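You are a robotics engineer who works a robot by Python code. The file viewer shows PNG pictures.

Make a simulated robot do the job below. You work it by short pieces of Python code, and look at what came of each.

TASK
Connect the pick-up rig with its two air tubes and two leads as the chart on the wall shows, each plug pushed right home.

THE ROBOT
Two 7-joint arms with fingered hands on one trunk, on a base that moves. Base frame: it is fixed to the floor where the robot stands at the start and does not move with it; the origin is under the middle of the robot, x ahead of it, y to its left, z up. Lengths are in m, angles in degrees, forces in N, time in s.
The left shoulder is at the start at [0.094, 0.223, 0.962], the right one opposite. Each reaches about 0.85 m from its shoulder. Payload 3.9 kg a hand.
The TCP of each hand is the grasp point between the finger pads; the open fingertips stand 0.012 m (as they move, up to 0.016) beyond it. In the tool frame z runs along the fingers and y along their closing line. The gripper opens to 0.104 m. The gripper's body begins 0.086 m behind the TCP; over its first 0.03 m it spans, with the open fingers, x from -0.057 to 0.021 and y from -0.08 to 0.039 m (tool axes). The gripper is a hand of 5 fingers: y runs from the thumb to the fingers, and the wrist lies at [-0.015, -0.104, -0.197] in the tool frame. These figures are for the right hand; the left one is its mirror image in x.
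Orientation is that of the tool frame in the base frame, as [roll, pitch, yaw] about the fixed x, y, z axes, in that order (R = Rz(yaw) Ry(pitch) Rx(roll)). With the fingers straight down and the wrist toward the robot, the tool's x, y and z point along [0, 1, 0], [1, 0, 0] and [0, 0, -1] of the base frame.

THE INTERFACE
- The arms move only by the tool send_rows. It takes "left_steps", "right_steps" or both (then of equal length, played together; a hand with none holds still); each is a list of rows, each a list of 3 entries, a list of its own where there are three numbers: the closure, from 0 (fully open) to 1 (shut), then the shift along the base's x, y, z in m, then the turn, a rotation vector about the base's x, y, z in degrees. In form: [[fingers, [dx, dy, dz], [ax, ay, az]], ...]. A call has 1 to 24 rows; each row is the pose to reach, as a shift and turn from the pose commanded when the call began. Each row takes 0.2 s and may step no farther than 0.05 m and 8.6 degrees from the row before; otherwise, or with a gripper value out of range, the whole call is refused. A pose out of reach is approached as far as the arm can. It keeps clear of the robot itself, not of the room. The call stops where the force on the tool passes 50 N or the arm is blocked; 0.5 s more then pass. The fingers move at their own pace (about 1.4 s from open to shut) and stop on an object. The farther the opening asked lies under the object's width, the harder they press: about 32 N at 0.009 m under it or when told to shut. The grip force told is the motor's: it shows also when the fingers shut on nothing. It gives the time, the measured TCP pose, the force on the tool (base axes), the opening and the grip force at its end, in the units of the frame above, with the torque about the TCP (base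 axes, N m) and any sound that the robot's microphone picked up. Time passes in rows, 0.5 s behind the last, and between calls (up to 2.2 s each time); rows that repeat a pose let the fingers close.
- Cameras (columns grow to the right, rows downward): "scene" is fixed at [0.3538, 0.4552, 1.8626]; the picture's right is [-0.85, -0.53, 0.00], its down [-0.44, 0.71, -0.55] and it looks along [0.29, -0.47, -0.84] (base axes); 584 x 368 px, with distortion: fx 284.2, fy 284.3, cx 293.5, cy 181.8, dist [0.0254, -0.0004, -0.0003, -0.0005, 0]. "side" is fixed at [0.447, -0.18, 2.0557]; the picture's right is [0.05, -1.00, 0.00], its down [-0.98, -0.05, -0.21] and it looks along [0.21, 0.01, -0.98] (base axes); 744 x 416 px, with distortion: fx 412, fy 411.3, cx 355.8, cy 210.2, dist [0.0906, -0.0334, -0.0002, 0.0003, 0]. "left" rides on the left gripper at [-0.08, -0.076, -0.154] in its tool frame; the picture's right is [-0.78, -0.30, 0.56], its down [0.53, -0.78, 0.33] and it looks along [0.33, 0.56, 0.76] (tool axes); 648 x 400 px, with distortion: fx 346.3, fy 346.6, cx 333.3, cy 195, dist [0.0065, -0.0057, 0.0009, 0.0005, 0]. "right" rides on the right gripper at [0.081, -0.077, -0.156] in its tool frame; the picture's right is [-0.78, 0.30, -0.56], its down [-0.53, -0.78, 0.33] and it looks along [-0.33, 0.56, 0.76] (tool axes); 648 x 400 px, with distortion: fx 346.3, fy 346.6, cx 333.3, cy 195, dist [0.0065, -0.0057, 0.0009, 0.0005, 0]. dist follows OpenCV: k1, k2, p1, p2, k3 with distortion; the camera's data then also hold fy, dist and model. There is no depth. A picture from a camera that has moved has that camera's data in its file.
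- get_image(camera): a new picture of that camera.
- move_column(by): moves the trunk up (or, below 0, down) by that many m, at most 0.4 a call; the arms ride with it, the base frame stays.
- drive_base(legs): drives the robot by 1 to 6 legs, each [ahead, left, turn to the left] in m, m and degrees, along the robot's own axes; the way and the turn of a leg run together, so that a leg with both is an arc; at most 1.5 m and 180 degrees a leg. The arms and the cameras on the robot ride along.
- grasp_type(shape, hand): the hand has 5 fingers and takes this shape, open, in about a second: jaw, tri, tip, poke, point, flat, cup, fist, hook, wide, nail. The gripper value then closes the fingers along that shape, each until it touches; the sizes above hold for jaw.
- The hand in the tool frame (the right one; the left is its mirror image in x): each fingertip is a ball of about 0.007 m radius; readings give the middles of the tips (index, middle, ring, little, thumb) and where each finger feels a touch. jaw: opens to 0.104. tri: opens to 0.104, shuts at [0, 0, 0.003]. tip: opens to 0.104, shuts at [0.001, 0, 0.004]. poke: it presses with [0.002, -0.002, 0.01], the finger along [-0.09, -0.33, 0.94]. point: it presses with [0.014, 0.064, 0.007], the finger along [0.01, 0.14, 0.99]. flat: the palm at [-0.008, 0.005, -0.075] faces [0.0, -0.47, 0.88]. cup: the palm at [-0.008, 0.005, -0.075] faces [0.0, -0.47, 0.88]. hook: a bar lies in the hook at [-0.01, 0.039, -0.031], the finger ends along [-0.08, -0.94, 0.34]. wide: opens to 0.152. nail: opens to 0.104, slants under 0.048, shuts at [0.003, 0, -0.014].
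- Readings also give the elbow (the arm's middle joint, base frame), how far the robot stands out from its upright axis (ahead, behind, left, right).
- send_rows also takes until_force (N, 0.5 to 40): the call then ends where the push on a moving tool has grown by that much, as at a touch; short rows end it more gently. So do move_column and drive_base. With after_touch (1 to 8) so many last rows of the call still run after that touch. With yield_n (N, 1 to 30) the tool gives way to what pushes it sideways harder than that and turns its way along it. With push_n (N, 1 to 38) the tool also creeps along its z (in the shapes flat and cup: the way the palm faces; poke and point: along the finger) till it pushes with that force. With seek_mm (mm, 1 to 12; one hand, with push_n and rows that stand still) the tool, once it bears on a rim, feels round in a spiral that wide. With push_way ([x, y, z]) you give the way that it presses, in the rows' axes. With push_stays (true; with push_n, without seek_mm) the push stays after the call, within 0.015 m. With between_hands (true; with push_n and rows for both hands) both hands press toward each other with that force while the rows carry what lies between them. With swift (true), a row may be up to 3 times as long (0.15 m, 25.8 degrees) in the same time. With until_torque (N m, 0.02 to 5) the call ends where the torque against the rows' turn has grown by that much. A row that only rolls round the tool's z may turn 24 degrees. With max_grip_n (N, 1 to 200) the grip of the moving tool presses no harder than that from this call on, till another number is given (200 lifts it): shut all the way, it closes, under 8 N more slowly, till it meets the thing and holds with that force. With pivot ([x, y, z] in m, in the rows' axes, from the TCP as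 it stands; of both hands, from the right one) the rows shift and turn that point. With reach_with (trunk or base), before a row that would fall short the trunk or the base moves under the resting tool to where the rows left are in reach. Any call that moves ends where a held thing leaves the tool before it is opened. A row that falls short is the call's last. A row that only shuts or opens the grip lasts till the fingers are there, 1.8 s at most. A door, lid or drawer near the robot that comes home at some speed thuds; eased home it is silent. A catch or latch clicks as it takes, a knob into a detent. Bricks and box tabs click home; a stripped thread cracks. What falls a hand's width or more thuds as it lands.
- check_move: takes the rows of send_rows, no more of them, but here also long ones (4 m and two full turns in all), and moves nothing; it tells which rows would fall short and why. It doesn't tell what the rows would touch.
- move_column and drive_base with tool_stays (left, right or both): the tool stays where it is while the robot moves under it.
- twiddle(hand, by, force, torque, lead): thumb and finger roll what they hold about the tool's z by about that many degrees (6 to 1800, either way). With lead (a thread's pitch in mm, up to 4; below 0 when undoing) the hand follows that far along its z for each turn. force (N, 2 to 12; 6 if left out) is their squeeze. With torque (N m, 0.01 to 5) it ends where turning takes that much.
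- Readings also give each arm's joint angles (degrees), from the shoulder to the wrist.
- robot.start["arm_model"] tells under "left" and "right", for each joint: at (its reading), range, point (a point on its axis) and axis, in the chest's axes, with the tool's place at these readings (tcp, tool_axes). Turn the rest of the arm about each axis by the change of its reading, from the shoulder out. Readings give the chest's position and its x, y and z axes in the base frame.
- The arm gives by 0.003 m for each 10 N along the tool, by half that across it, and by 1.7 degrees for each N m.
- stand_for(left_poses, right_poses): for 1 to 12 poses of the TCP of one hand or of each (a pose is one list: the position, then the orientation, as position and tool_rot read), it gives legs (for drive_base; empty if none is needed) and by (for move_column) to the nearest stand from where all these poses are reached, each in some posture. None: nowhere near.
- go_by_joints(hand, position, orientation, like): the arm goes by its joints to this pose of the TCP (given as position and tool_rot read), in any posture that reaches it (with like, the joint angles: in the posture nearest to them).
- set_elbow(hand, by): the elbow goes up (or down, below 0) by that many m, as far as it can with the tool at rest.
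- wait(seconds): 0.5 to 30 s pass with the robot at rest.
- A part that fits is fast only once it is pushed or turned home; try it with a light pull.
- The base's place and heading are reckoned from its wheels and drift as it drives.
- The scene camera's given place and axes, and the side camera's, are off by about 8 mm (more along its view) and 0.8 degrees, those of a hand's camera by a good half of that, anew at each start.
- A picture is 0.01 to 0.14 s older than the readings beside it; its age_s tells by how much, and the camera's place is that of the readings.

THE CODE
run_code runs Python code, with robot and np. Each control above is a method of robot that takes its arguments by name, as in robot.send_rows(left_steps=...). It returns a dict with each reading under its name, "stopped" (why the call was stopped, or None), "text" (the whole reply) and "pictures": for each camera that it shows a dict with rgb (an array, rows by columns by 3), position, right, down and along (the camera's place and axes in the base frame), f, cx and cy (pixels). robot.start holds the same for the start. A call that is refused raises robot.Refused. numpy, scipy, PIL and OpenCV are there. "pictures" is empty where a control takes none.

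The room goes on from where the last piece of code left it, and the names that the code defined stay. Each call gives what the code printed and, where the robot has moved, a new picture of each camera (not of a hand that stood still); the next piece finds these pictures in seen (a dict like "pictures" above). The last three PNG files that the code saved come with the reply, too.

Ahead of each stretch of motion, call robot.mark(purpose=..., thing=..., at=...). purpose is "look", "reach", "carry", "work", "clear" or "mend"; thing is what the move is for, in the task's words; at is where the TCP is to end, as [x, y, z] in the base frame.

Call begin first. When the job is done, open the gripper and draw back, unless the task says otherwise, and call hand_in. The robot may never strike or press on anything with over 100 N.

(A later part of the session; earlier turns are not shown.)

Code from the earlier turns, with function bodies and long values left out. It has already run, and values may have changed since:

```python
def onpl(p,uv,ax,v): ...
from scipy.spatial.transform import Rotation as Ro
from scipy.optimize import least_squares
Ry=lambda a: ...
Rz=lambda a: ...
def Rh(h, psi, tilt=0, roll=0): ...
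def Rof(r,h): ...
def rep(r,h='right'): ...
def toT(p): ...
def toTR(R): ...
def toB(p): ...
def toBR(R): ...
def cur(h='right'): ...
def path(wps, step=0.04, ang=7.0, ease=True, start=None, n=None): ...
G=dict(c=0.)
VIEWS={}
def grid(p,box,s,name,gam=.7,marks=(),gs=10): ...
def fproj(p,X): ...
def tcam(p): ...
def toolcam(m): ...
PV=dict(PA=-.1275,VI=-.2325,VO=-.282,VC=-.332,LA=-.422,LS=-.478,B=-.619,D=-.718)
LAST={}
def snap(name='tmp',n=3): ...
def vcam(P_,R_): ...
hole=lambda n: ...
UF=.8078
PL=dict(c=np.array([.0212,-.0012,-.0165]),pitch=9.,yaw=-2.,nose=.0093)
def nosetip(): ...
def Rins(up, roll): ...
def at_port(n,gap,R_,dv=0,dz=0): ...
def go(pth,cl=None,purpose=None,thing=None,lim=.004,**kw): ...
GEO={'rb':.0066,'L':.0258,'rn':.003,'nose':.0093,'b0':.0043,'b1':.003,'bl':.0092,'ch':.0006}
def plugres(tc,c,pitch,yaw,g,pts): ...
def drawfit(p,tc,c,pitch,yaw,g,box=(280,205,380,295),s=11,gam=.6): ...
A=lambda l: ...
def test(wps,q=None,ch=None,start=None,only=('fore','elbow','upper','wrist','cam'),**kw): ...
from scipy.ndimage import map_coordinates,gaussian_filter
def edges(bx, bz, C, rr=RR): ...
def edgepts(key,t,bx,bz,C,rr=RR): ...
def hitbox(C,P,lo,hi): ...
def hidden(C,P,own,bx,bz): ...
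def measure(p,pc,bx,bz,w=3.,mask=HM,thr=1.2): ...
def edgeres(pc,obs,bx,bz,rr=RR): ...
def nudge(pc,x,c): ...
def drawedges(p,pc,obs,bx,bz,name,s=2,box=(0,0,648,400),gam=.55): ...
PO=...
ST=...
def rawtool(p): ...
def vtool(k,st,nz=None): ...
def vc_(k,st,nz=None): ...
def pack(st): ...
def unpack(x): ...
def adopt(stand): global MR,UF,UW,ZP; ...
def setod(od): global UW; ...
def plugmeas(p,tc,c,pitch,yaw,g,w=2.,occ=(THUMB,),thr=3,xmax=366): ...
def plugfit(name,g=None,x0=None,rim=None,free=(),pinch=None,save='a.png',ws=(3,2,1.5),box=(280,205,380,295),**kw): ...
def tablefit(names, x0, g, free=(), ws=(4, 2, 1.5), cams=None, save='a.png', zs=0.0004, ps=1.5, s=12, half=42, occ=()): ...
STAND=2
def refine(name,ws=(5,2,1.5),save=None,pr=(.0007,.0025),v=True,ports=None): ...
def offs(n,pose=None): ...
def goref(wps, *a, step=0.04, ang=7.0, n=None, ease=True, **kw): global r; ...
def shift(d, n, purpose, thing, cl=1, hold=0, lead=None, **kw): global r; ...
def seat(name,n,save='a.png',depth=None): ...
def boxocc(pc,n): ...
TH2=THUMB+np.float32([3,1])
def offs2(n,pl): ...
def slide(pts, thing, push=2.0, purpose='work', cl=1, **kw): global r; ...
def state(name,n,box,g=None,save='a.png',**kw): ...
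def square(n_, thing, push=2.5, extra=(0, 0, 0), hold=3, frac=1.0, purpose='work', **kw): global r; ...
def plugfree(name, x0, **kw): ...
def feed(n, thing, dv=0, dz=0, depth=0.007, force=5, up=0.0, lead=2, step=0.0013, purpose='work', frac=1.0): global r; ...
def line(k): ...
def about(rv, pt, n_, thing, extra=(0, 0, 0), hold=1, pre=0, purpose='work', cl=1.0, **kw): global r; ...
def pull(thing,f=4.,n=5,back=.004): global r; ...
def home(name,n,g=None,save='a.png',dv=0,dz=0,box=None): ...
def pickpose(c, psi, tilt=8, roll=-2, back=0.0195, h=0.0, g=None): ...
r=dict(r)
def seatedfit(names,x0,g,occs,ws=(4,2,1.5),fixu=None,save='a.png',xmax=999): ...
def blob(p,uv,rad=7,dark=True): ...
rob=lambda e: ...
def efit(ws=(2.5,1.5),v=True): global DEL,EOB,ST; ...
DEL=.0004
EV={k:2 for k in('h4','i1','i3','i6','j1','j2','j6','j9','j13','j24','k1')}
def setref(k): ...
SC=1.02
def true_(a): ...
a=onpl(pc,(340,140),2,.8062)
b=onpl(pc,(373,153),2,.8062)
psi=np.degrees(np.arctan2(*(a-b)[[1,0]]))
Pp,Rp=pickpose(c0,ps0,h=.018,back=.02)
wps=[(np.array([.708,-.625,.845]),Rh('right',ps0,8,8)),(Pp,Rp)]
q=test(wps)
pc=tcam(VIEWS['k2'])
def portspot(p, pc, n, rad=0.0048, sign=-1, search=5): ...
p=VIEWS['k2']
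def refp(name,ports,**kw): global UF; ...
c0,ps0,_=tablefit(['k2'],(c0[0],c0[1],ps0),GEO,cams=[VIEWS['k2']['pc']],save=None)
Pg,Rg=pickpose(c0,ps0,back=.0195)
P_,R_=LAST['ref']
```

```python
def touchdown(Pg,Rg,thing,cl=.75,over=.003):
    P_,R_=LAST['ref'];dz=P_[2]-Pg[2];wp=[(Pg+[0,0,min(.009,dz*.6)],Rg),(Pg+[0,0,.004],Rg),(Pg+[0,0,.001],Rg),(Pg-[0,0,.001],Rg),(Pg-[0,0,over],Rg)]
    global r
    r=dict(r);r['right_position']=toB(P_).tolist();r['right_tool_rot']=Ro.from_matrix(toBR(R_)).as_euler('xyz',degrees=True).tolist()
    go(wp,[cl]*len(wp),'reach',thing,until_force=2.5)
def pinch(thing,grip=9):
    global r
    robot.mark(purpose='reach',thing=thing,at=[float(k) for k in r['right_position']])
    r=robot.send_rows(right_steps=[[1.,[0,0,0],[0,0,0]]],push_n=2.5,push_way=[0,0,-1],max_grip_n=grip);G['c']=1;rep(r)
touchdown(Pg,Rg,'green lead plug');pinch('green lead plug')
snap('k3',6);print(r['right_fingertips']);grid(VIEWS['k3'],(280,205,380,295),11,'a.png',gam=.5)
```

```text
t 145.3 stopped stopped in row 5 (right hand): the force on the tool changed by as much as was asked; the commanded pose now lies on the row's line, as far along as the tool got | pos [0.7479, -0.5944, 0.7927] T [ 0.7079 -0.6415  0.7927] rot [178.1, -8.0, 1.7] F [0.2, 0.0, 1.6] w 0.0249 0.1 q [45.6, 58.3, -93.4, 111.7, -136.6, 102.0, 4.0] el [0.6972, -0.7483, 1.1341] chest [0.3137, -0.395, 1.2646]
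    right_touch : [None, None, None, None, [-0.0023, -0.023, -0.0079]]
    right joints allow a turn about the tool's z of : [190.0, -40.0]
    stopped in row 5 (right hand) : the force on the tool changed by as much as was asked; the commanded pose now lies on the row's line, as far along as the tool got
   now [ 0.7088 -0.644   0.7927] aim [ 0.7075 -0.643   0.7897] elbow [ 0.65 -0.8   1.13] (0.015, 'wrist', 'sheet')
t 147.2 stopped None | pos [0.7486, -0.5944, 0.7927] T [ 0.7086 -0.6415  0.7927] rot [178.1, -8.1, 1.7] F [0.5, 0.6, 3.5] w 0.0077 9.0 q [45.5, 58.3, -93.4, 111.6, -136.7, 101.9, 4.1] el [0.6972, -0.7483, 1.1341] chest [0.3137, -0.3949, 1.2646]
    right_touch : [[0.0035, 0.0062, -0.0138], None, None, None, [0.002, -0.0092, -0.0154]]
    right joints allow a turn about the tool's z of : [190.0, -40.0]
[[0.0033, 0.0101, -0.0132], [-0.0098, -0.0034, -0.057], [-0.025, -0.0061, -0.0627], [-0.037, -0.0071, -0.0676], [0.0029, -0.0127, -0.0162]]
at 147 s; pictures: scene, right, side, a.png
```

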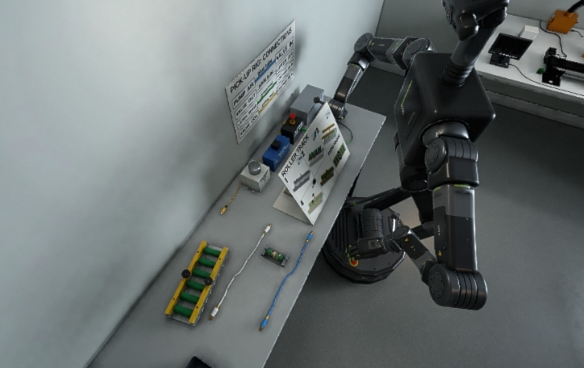

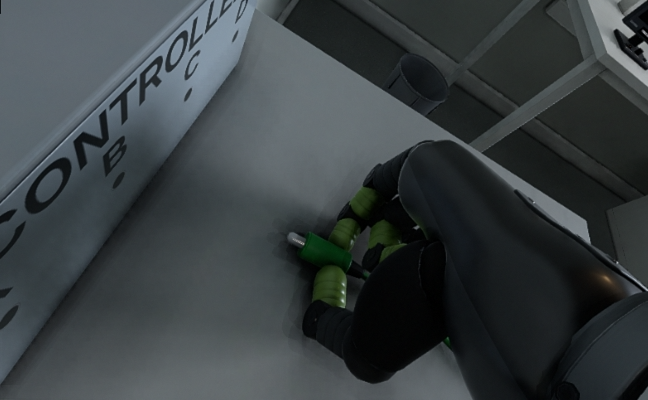

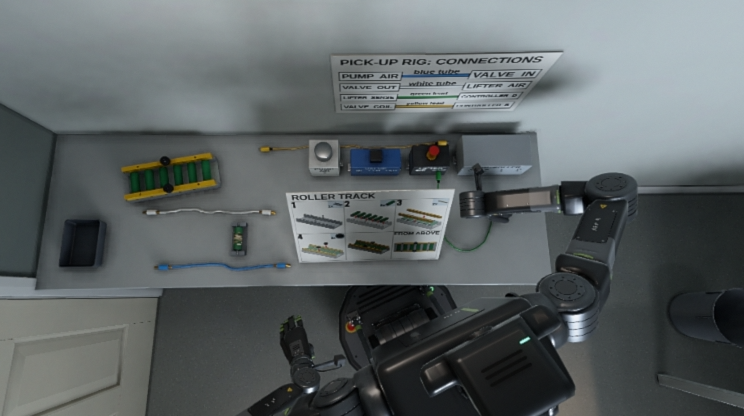

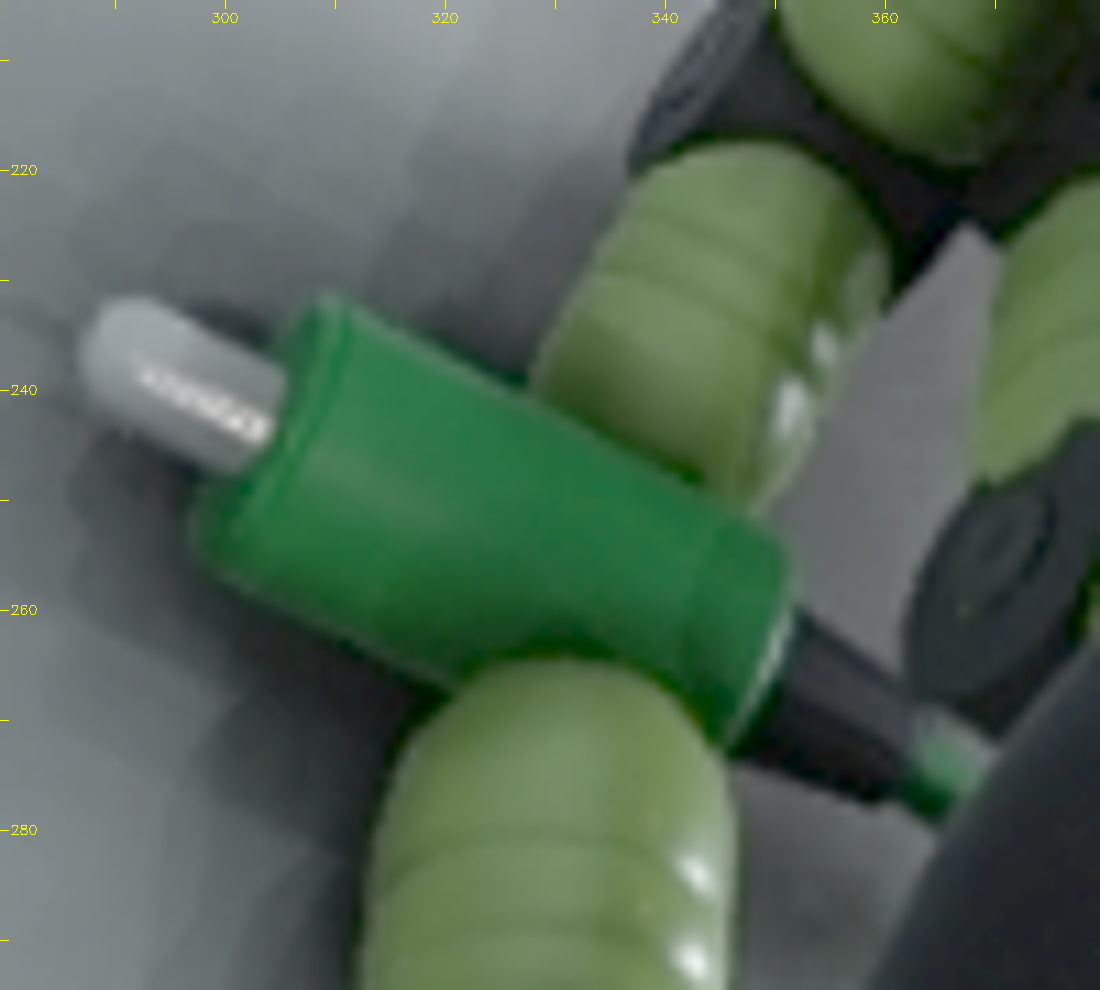

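```python
p=VIEWS['k3'];refine('k3',v=False);PO['k3']={n:portspot(p,p['pc'],n) for n in('B','Cc','D')};refp('k3',PO['k3'])
a,_=plugfit('k3',x0=[.0235,-.0015,-.0135,-8,-1],xmax=362,save='b.png');t_=true_(a);P_,R_=LAST['ref'];print('front world',(P_+R_@a['c']).round(4),'corrected',(P_+R_@t_['c']).round(4));PL.update(t_);offs('D')
Ri=Rins(1,12);Pc=cur()[0]
wps=[(Pc+[0,0,.009],cur()[1]),(Pc+[.003,-.015,.026],Rh('right',-1,7,3)),(at_port('D',.04,Ri),Ri)];q=test(wps);test([(at_port('D',-.009,Ri),Ri)],q=q,start=wps[-1])
vc=vcam(*wps[-1]);print(vc['position'].round(3),[(n,fproj(vc,hole(n))[0].round(0).tolist()) for n in('B','Cc','D')])
go(path(wps,step=.018),1,'carry','green lead plug to CONTROLLER D',max_grip_n=14)
snap('k4',12);refine('k4',save='c.png');a,_=plugfit('k4',x0=np.r_[a['c'],a['pitch'],a['yaw']],xmax=362)
```

```text
k3 TCP [ 0.7096 -0.6432  0.7921] read [ 0.7095 -0.644   0.7927] pic [ 0.7102 -0.644   0.7926] sd [0.0001 0.0003 0.0004] rot [-0.    0.25  0.04] [('c100', 45, -0.0), ('c200', 10, -0.0)]
   ports {'B': [-0.1, -0.1], 'Cc': [-0.1, 0.1], 'D': [0.1, -0.0]}
k3 c [ 0.0231 -0.0025 -0.015 ] pitch -2.9(1.6) yaw -2.7 {} at pinch [ 0.0029 -0.0016 -0.016 ] felt [ 0.0029 -0.0014 -0.0146] tip [ 0.0319 -0.0029 -0.0145] rms 0.83
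front world [ 0.7305 -0.6409  0.81  ] corrected [ 0.7297 -0.6424  0.807 ]
   nose-hole mm [-68.8  69.6 -31.6] plug up 4.9 left 0.8
   rows 4 q [  47.   79.  -88.  114. -128.   80.  -15.] el [ 0.6  -0.87  1.21] (0.019, 'wrist', 'sheet') (0.019, 'wrist', 'sheet') miss 0.000
   rows 3 q [  49.   75.  -85.  105. -125.   81.  -22.] el [ 0.61 -0.86  1.2 ] (0.055, 'cam', 'wall') (0.008, 'hand', 'ctl') miss 0.000
[ 0.811 -0.674  1.006] [('B', [87.0, 421.0]), ('Cc', [158.0, 295.0]), ('D', [214.0, 197.0])]
t 149.6 stopped None | pos [0.7793, -0.6591, 0.8254] T [ 0.7351 -0.7081  0.8254] rot [-168.1, -3.6, 0.6] F [-0.1, -0.2, -1.0] w 0.0064 14.0 q [46.9, 78.9, -88.8, 114.4, -128.8, 80.3, -14.1] el [0.6561, -0.8255, 1.2106] chest [0.3138, -0.3956, 1.2646]
    right_touch : [[0.0033, 0.0055, -0.013], None, None, None, [0.0035, -0.0075, -0.0138]]
    right joints allow a turn about the tool's z of : [220.0, -40.0]
   now [ 0.7362 -0.7105  0.8254] aim [ 0.7373 -0.7092  0.826 ] elbow [ 0.6  -0.87  1.21] (0.128, 'wrist', 'sheet')
k4 TCP [ 0.7366 -0.7101  0.8249] read [ 0.7362 -0.7105  0.8254] pic [ 0.737  -0.7096  0.8245] sd [0.0002 0.0007 0.0007] rot [0.   0.   0.02] [('c101', 24, 0.0)]
k4 c [ 0.0233 -0.0027 -0.014 ] pitch -5.4(1.2) yaw -2.2 {} at pinch [ 0.0032 -0.002  -0.0159] felt [ 0.0032 -0.0012 -0.014 ] tip [ 0.032  -0.0031 -0.0132] rms 0.55
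at 150 s; pictures: scene, right, side, b.png, c.png, a.png
```

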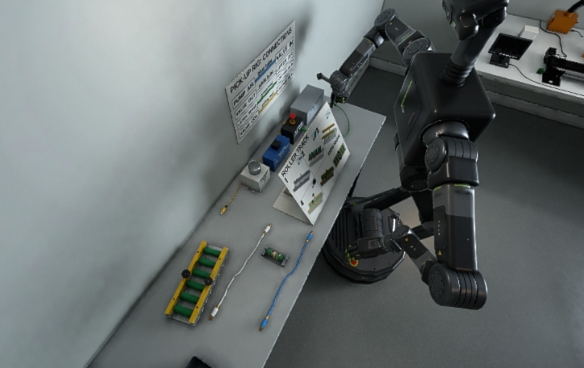

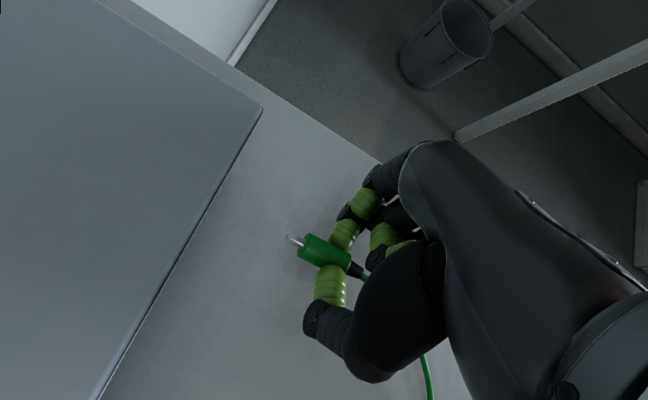

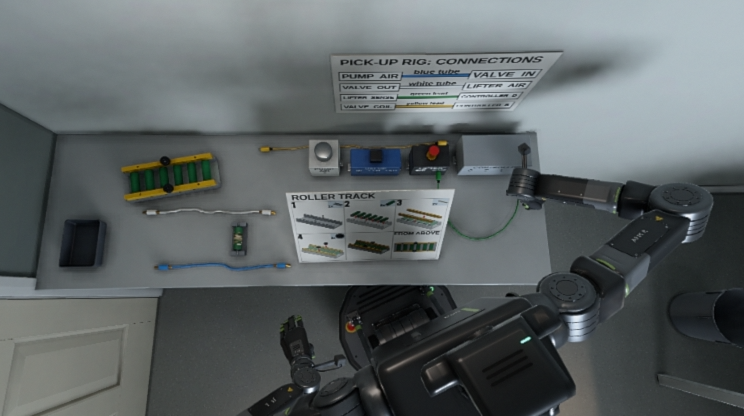

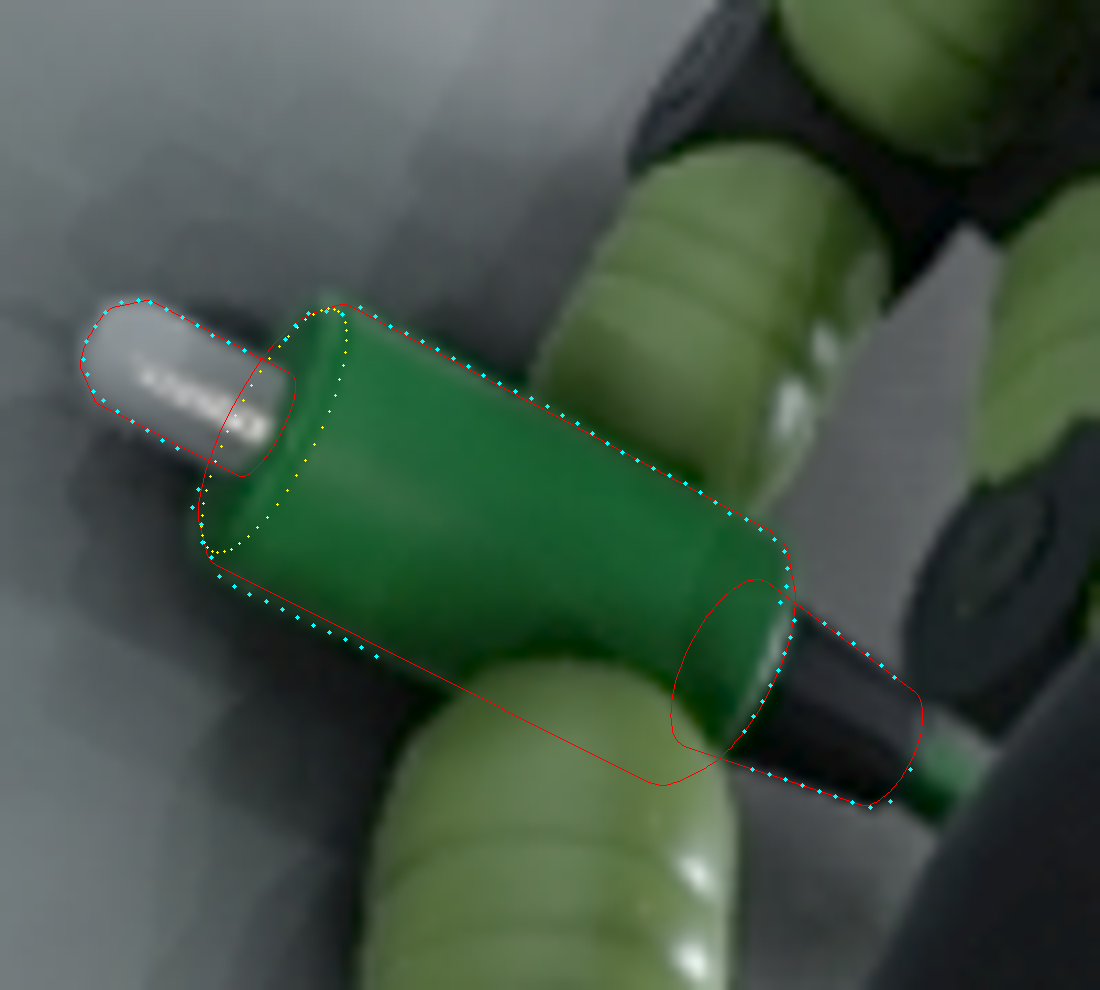

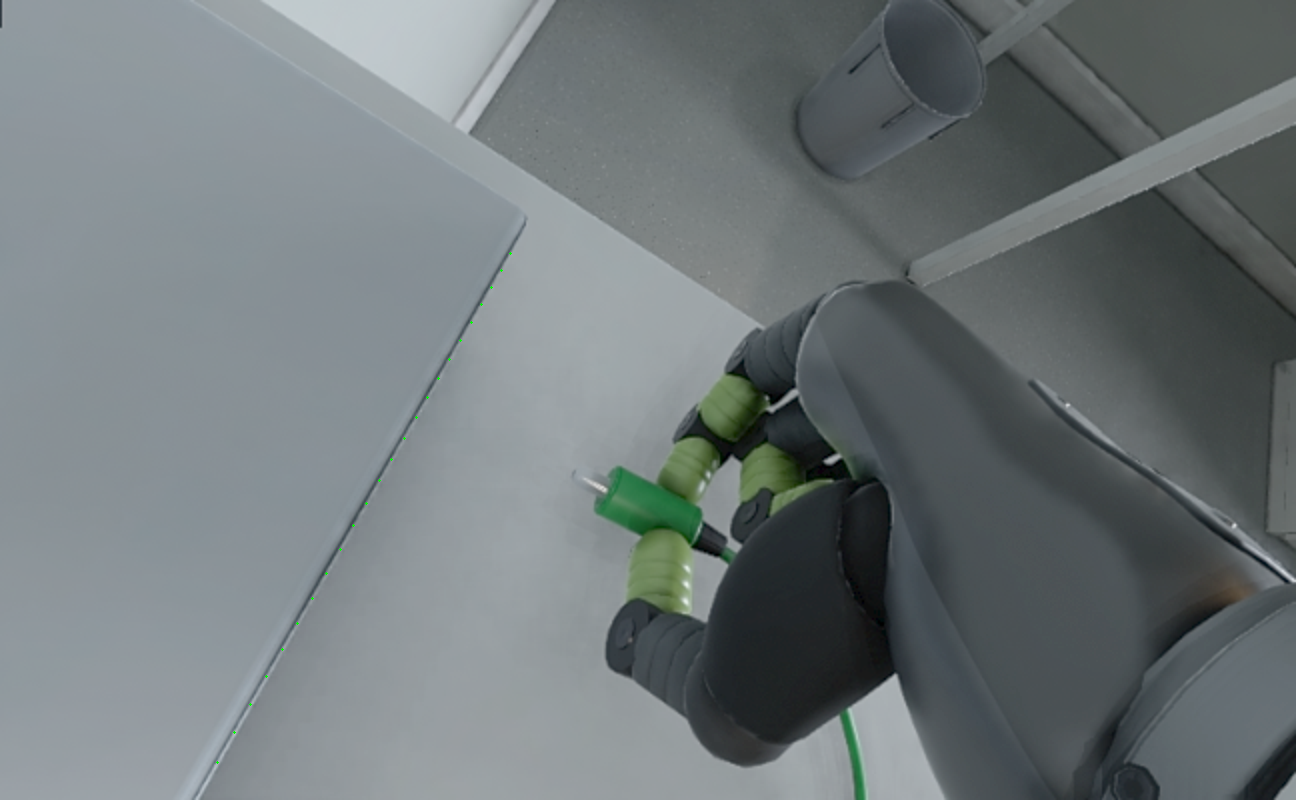

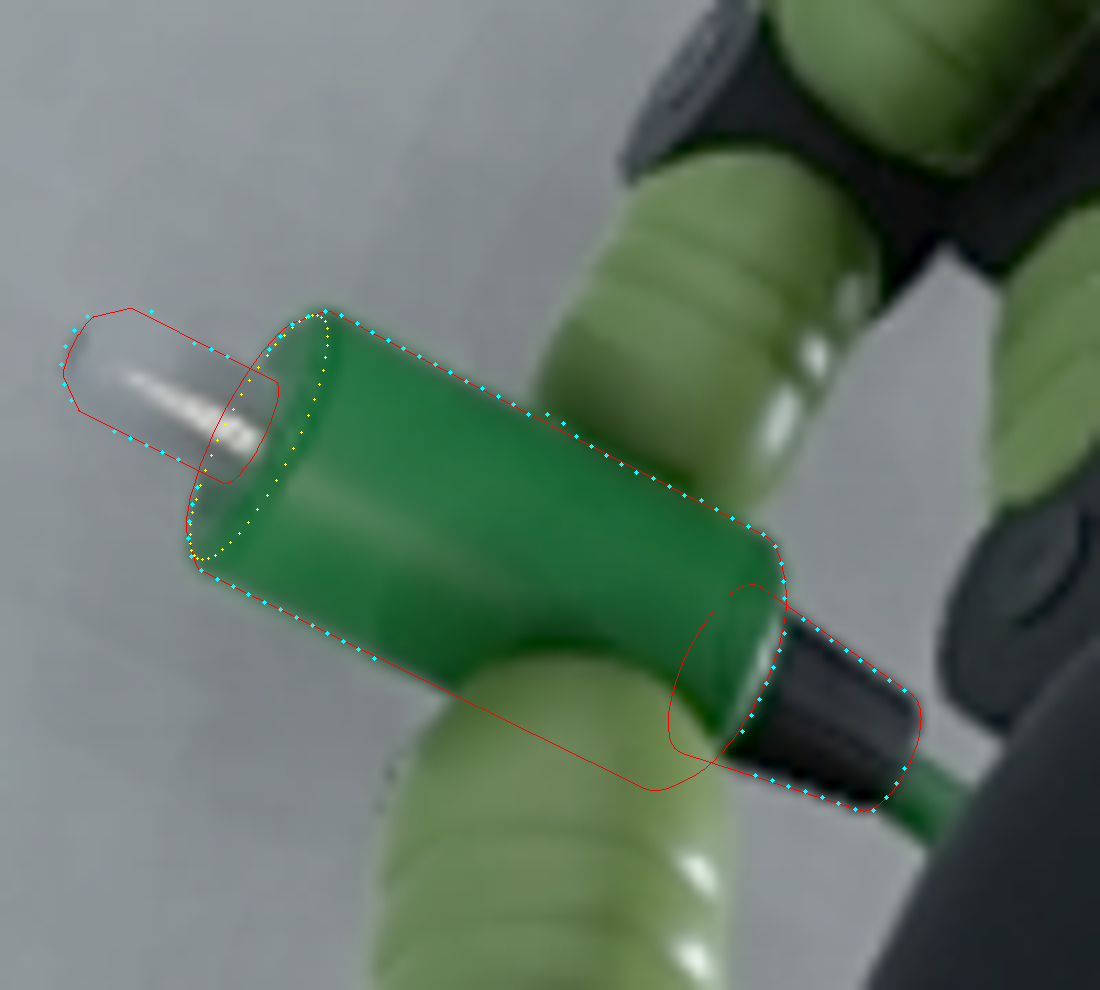

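```python
def true_(a,sn=1.025,sp=1.015):
    cc=toolcam(MR)['position'];ax=Rz(a['yaw'])@Ry(a['pitch'])@[1,0,0];tip=cc+sn*(a['c']+ax*a['nose']-cc);pin=cc+sp*(a['c']+ax*(.0035-a['c'][0])-cc);d=tip-pin;d/=np.linalg.norm(d)
    return dict(c=tip-d*a['nose'],pitch=-np.degrees(np.arcsin(d[2])),yaw=np.degrees(np.arctan2(d[1],d[0])),nose=a['nose'])
BIAS=np.array([-.0002,.0008,-.0005]);THR=1.5
def refine(name,ws=(5,2,1.5),save=None,pr=(.0005,.002),v=True,ports=None):
    p=VIEWS[name];EV0=EV.get(name);EV[name]=STAND;nz=np.zeros(6)
    P0,R0=vtool(name,ST,nz);Pr,Rr=toT(p['r']['right_position']),toTR(Rof(p['r'],'right'));m0=np.r_[Pr-P0,Ro.from_matrix(Rr@R0.T).as_rotvec()]/2+np.r_[BIAS,0,0,0];nz=m0.copy()
    for w in ws:
        ob=measure(p,vc_(name,ST,nz),ST['bx'],ST['bz'],w=w,thr=THR)
        def res(x):
            pc=vc_(name,ST,x);return np.concatenate([(x-m0)/np.r_[np.ones(3)*pr[0],np.ones(3)*pr[1]]]+[rob(e/.35)/np.sqrt(max(1,len(e)/3)) for e in edgeres(pc,ob,ST['bx'],ST['bz'],ST['rr'])]+[(fproj(pc,hole(n)-[DEL,0,0])[0]-uv)/.25 for n,uv in (ports or {}).items()])
        s_=least_squares(res,nz,x_scale=.001);nz=s_.x
    ST['nz'][name]=nz;P_,R_=vtool(name,ST);pc=vc_(name,ST);sd=np.sqrt(np.diag(np.linalg.inv(s_.jac.T@s_.jac)));p['ref']=(P_,R_);p['pc']=pc
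    if EV0 is None:del EV[name]
    if v:print(name,'TCP',P_.round(4),'vs readings',((P_-(Pr+P0)/2)*1000).round(1),'sd',(sd[:3]*1000).round(1),'rot',np.degrees(nz[3:]-m0[3:]).round(2),[(kk[0][0]+'%d%d%d'%kk[1:],len(e),round(float(np.median(e)),1)) for (kk,o),e in zip(ob,edgeres(pc,ob,ST['bx'],ST['bz'],ST['rr'])) if len(e)>4],{n:(fproj(pc,hole(n)-[DEL,0,0])[0]-uv).round(1).tolist() for n,uv in (ports or {}).items()})
    if save:drawedges(p,pc,ob,ST['bx'],ST['bz'],save)
    LAST['ref']=(P_,R_);return P_,R_
RAW={}
def state(name,n,box,g=None,save='a.png',x0=None,ports=None,**kw):
    snap(name,8);refine(name,ports=ports);x0=np.r_[RAW['c'],RAW['pitch'],RAW['yaw']] if x0 is None else x0
    a,_=plugfit(name,g=g,x0=x0,occ=(TH2,boxocc(VIEWS[name]['pc'],box)),xmax=363,save=save,**kw);t=true_(a);offs2(n,t);return a,t
RAW=a;PL.update(true_(a));print(PL,nosetip());refine('k4',save='b.png');offs('D')
Ri=Rins(0,12);wps=[(at_port('D',.006,Ri),Ri)];test(wps+[(at_port('D',-.009,Ri),Ri)])
goref(wps,1,'carry','green lead plug to CONTROLLER D',step=.018)
a,t=state('k5','D','ctrl');offs('D')
```

```text
{'c': array([ 0.0221, -0.0011, -0.0108]), 'pitch': np.float64(-8.437417767252368), 'yaw': np.float64(-0.7703701415938293), 'nose': 0.0088} [ 0.0308 -0.0013 -0.0095]
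k4 TCP [ 0.7366 -0.7093  0.8244] vs readings [ 0.   0.8 -0.5] sd [0.1 0.5 0.5] rot [0.   0.01 0.01] [('c101', 24, 0.0)] {}
   nose-hole mm [-40.7   0.4  -3.5] plug up -4.5 left -0.4
   rows 3 q [  48.   76.  -86.  108. -131.   79.  -17.] el [ 0.61 -0.86  1.2 ] (0.07, 'cam', 'wall') (0.009, 'hand', 'ctl') miss 0.000
t 150.4 stopped None | pos [0.814, -0.6567, 0.8262] T [ 0.7699 -0.7079  0.8262] rot [-167.8, -7.9, 0.9] F [-0.6, 0.4, 0.2] w 0.0064 13.7 q [47.6, 77.7, -87.6, 110.9, -131.5, 78.9, -14.7] el [0.6648, -0.8209, 1.2048] chest [0.3141, -0.3956, 1.2646]
    right_touch : [[0.0025, 0.0059, -0.0122], None, None, None, [0.0025, -0.0074, -0.014]]
    right joints allow a turn about the tool's z of : [230.0, -40.0]
   now [ 0.771  -0.7102  0.8262] aim [ 0.7723 -0.7098  0.8256] elbow [ 0.61 -0.87  1.21] (0.125, 'wrist', 'ctl')
k5 TCP [ 0.7704 -0.7093  0.8253] vs readings [-1.   0.8 -1. ] sd [0.1 0.5 0.2] rot [0.   0.02 0.01] [('c101', 21, -0.0), ('c111', 8, -0.0)] {}
k5 c [ 0.0224 -0.0019 -0.0124] pitch -6.0(1.2) yaw -1.8 {} at pinch [ 0.0028 -0.0013 -0.0145] felt [ 0.0028 -0.001  -0.0139] tip [ 0.0312 -0.0022 -0.0115] rms 0.74
   nose-hole mm [-8.5  0.1 -2.5] pinch [-35.5   0.2  -2. ] plug up -1.1 left -0.3
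   nose-hole mm [-7.8  0.6 -0.5] plug up -0.2 left -0.1
at 150 s; pictures: scene, right, side, b.png, a.png
```

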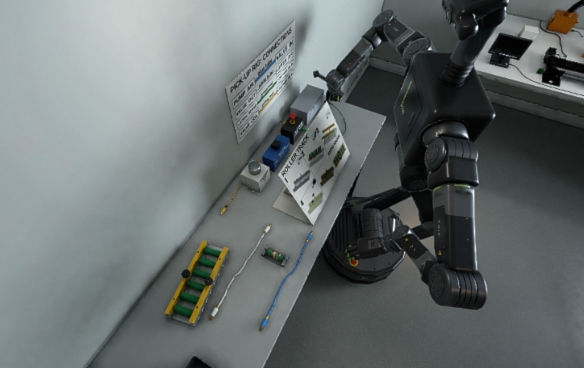

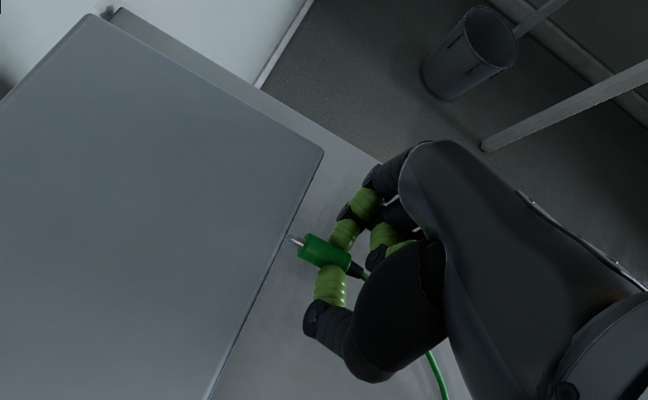

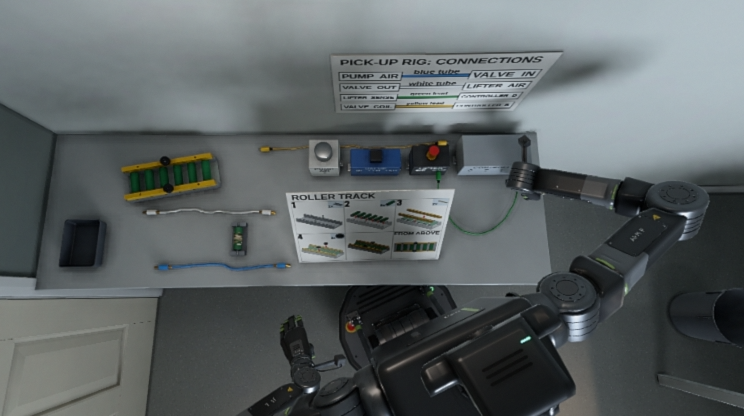

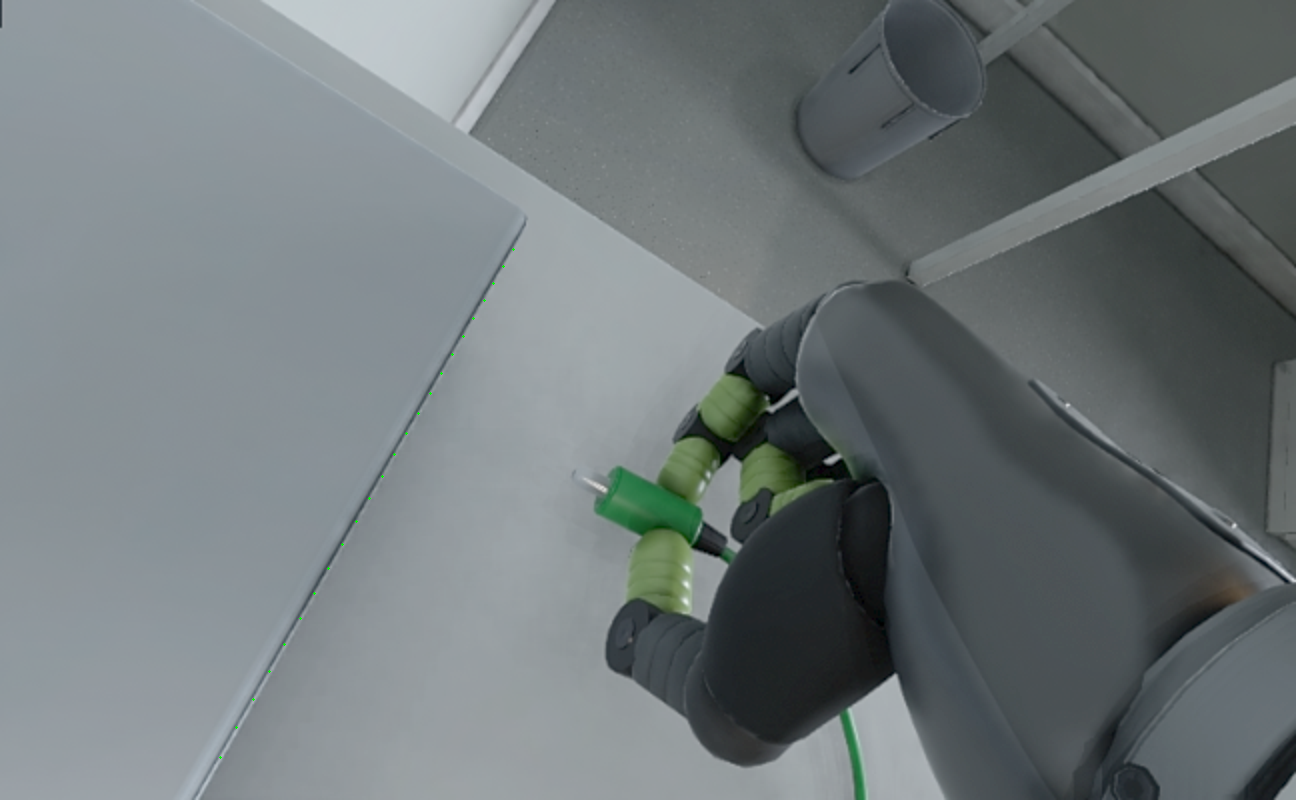

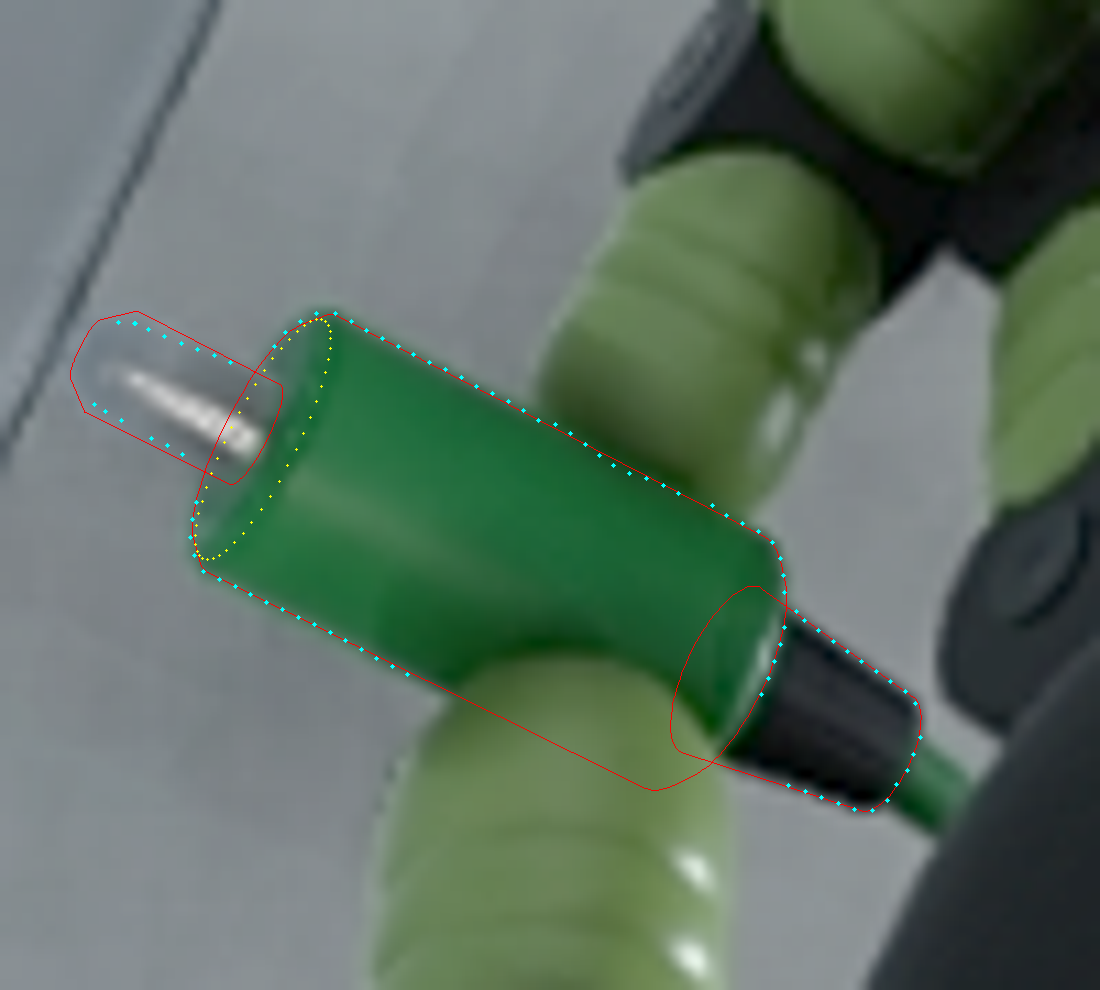

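```python
RAW=a
feed('D','green lead plug into CONTROLLER D',dv=.0001,dz=.0006,depth=.009,force=6,lead=2,step=.0015)
a,t=state('k6','D','ctrl');offs('D');line('k6')
```

```text
rows 2 q [  48.   76.  -86.  108. -131.   79.  -17.] el [ 0.61 -0.86  1.2 ] (0.07, 'cam', 'wall') (0.009, 'hand', 'ctl') miss 0.000
t 152.6 stopped stopped in row 8 (right hand): the force on the tool changed by as much as was asked; the commanded pose now lies on the row's line, as far along as the tool got | pos [0.8253, -0.6565, 0.8258] T [ 0.7812 -0.7084  0.8258] rot [-167.7, -8.0, 0.8] F [-1.9, -1.7, -0.8] w 0.0064 13.8 q [48.0, 77.0, -87.0, 108.9, -130.8, 78.6, -16.2] el [0.6654, -0.8171, 1.2059] chest [0.3135, -0.395, 1.2655]
    right_touch : [[0.004, 0.0065, -0.0136], None, None, None, [0.0032, -0.0082, -0.0149]]
    right joints allow a turn about the tool's z of : [220.0, -40.0]
    stopped in row 8 (right hand) : the force on the tool changed by as much as was asked; the commanded pose now lies on the row's line, as far along as the tool got
   rows 9 F table [-2.  -1.6 -0.8] []
k6 TCP [ 0.782  -0.7085  0.8251] vs readings [-0.7  2.1 -0.6] sd [0.1 0.2 0.2] rot [-0.03 -0.03  0.04] [('c001', 23, -0.2), ('c101', 11, -0.1), ('c111', 12, -1.7)] {}
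k6 c [ 0.0222 -0.0009 -0.013 ] pitch -4.4(1.1) yaw 1.0 {} at pinch [ 0.0033 -0.0012 -0.0145] felt [ 0.0034 -0.0011 -0.0145] tip [ 0.0309 -0.0007 -0.0123] rms 0.30
   nose-hole mm [ 2.7 -0.8 -2.1] pinch [-24.    0.8  -2.1] plug up 0.1 left -3.5
   nose-hole mm [ 3.7  1.3 -0.6] plug up -0.1 left -0.1
k6 F [-2.  -1.6 -0.8] torque [ 0.02 -0.05 -0.05] about pinch [-0.   -0.03 -0.05] line of push from pinch (v,z) mm [-22.5  15.4] ctrl corner in tool [ 0.026 -0.176 -0.019]
at 153 s; pictures: scene, right, side, a.png
```

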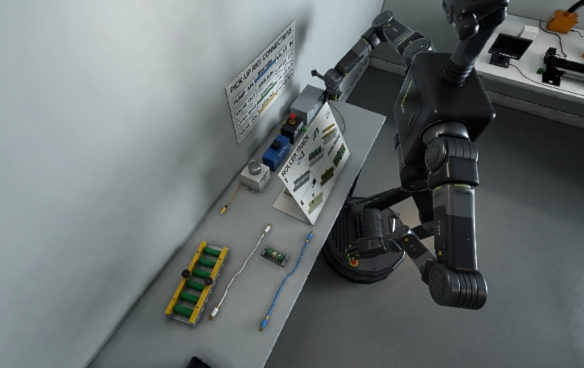

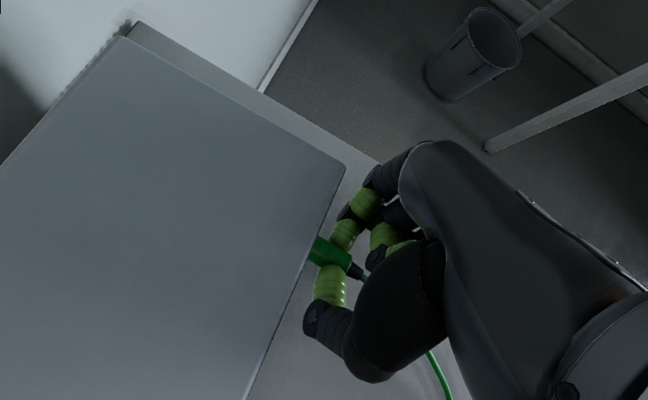

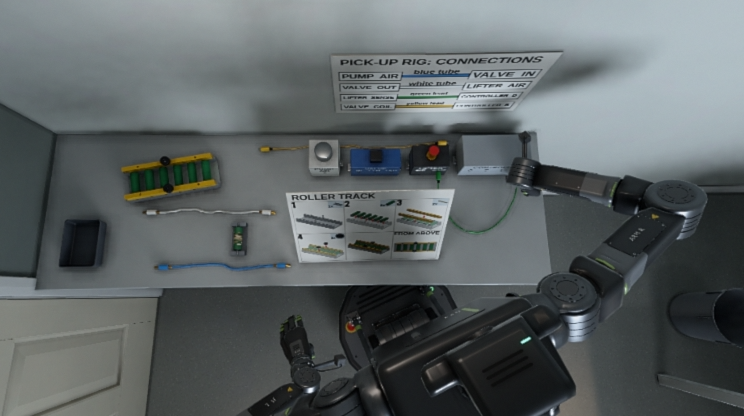

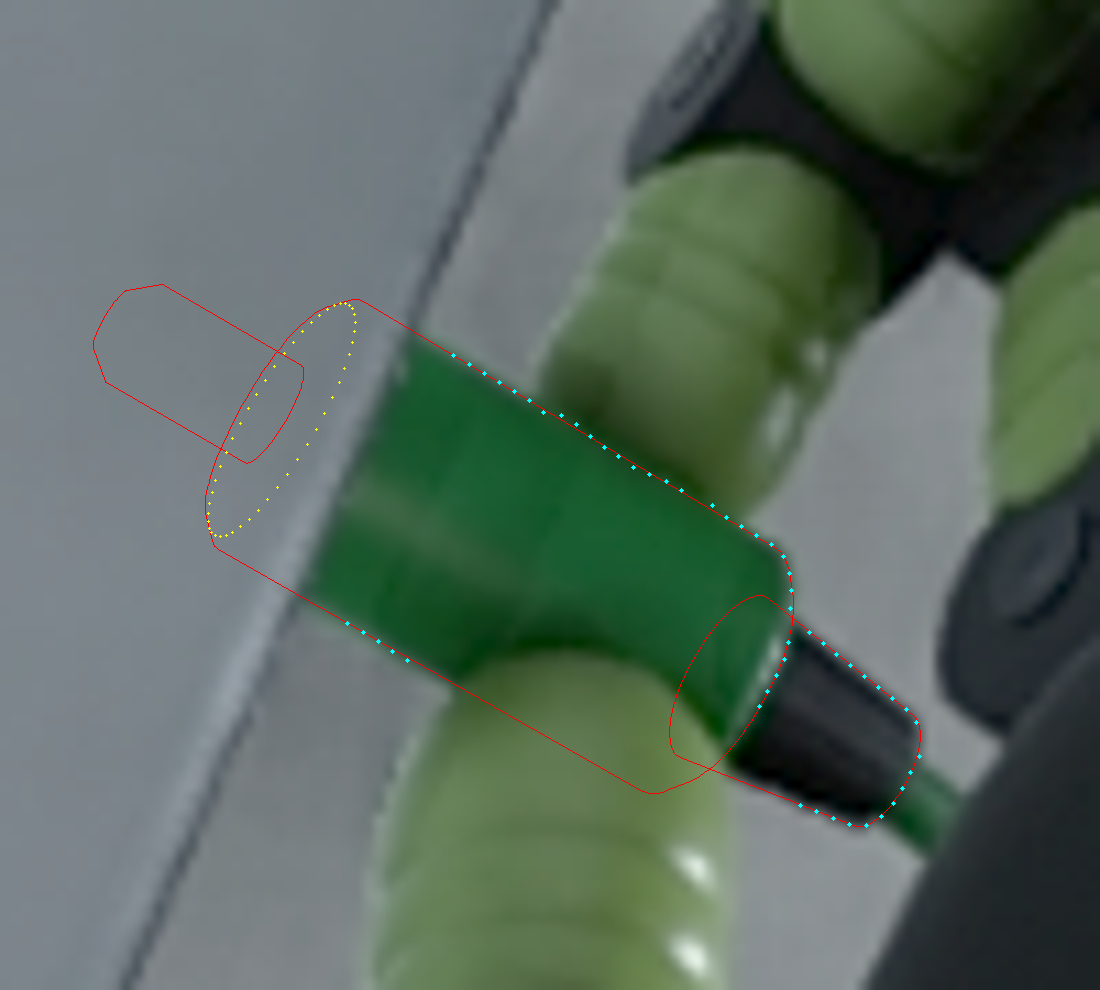

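```python
pts=[np.array([.001,-.0009,0]),np.array([.002,-.0016,0])]+[np.array([.002,-.0016,0])]*5
slide(pts,'green lead plug into CONTROLLER D',push=16,max_grip_n=22)
a,t=state('k7','D','ctrl',x0=np.r_[a['c']-[.001,0,0],a['pitch'],-1]);offs('D');line('k7')
```

```text
t 154.1 stopped None | pos [0.832, -0.6575, 0.8266] T [ 0.7878 -0.7099  0.8266] rot [-167.9, -7.8, 0.8] F [-13.0, -2.1, 1.0] w 0.0062 21.7 q [48.4, 76.4, -86.6, 106.9, -129.9, 78.5, -17.9] el [0.6678, -0.8196, 1.2023] chest [0.3108, -0.3957, 1.2659]
    left_mean force : [0.12, -0.15, 0.05]
    right_mean force : [-10.51, -2.61, -0.27]
    right_touch : [[0.0032, 0.0063, -0.0123], None, None, None, [0.0005, -0.0082, -0.014]]
    right joints allow a turn about the tool's z of : [220.0, -40.0]
    heard : snap
   F table [-13.1  -1.3   1. ] ['heard: snap']
k7 TCP [ 0.7887 -0.7105  0.8255] vs readings [-0.6  1.9 -1.1] sd [0.1 0.2 0.2] rot [-0.04  0.01  0.03] [('c001', 23, -0.3), ('c111', 15, -0.0)] {}
k7 c [ 0.0211 -0.0028 -0.0138] pitch -4.4(1.8) yaw -3.9 {} at pinch [ 0.0021 -0.0016 -0.0153] felt [ 0.0021 -0.0017 -0.0138] tip [ 0.0299 -0.0034 -0.0131] rms 0.40
   nose-hole mm [ 8.3 -0.2 -0.6] pinch [-17.4  -0.7  -0.9] plug up 0.7 left 1.3
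   nose-hole mm [10.5 -0.7 -0.3] plug up -0.3 left -0.2
k7 F [-13.1  -1.3   1. ] torque [ 0.06 -0.16 -0.11] about pinch [ 0.05 -0.02 -0.09] line of push from pinch (v,z) mm [-7.   1.6] ctrl corner in tool [ 0.019 -0.177 -0.02 ]
at 154 s; pictures: scene, right, side, a.png
```

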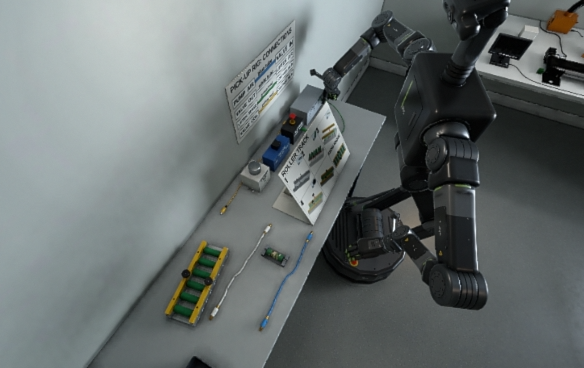

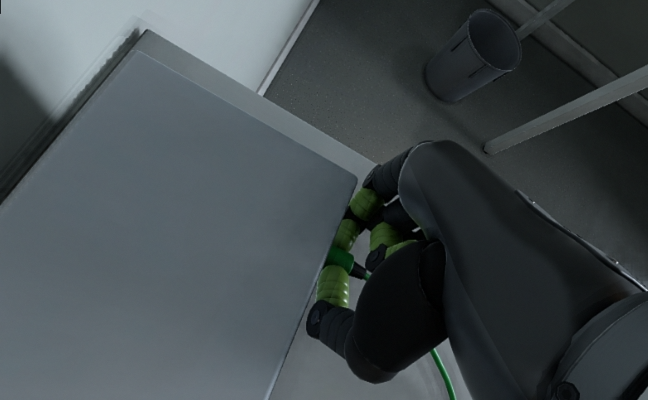

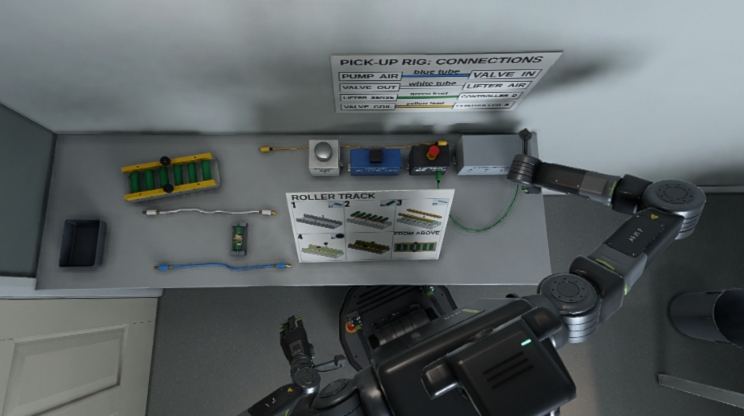

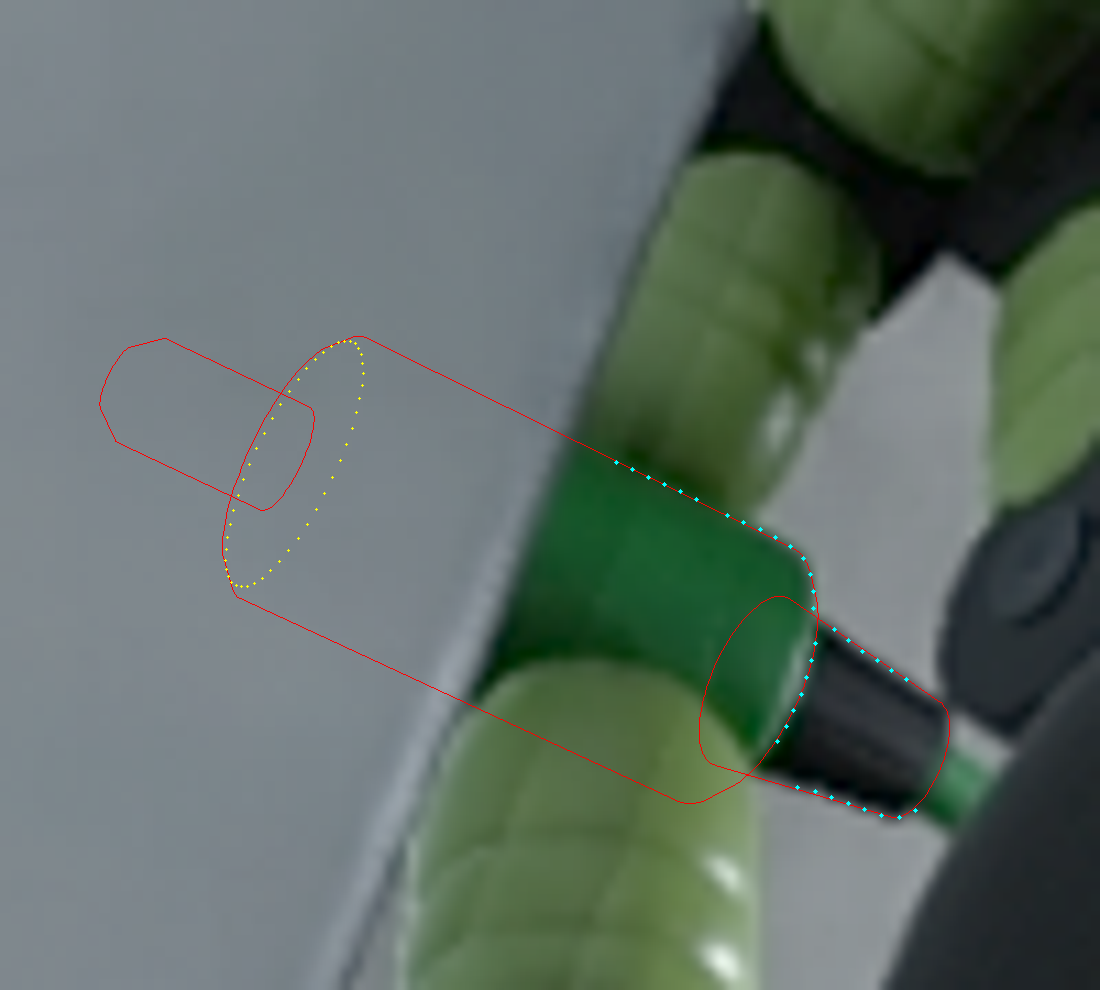

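```python
pull('light pull on the green plug in CONTROLLER D',f=3.5,n=4,back=.005)
snap('k8',6);refine('k8')
```

```text
t 155.4 stopped None | pos [0.828, -0.6567, 0.827] T [ 0.7838 -0.7088  0.827 ] rot [-167.6, -8.1, 0.9] F [6.9, -0.5, 0.3] w 0.0059 21.8 q [47.8, 77.2, -86.5, 108.9, -130.9, 78.4, -16.6] el [0.6641, -0.818, 1.2064] chest [0.3152, -0.3948, 1.2652]
    left_mean force : [-0.15, 0.09, 0.04]
    right_mean force : [6.83, -0.17, -0.62]
    right_touch : [[0.004, 0.0047, -0.0134], None, None, None, [0.0039, -0.0091, -0.0142]]
    right joints allow a turn about the tool's z of : [220.0, -40.0]
   F table [ 6.9 -0.9  0.3] moved [-3.9  1.   0.4] []
k8 TCP [ 0.7855 -0.709   0.8264] vs readings [-0.1  1.9 -0.5] sd [0.1 0.2 0.2] rot [-0.03 -0.01  0.06] [('c001', 23, -0.3), ('c101', 5, -0.1), ('c111', 14, 0.1)] {}
at 155 s; pictures: scene, right, side
```

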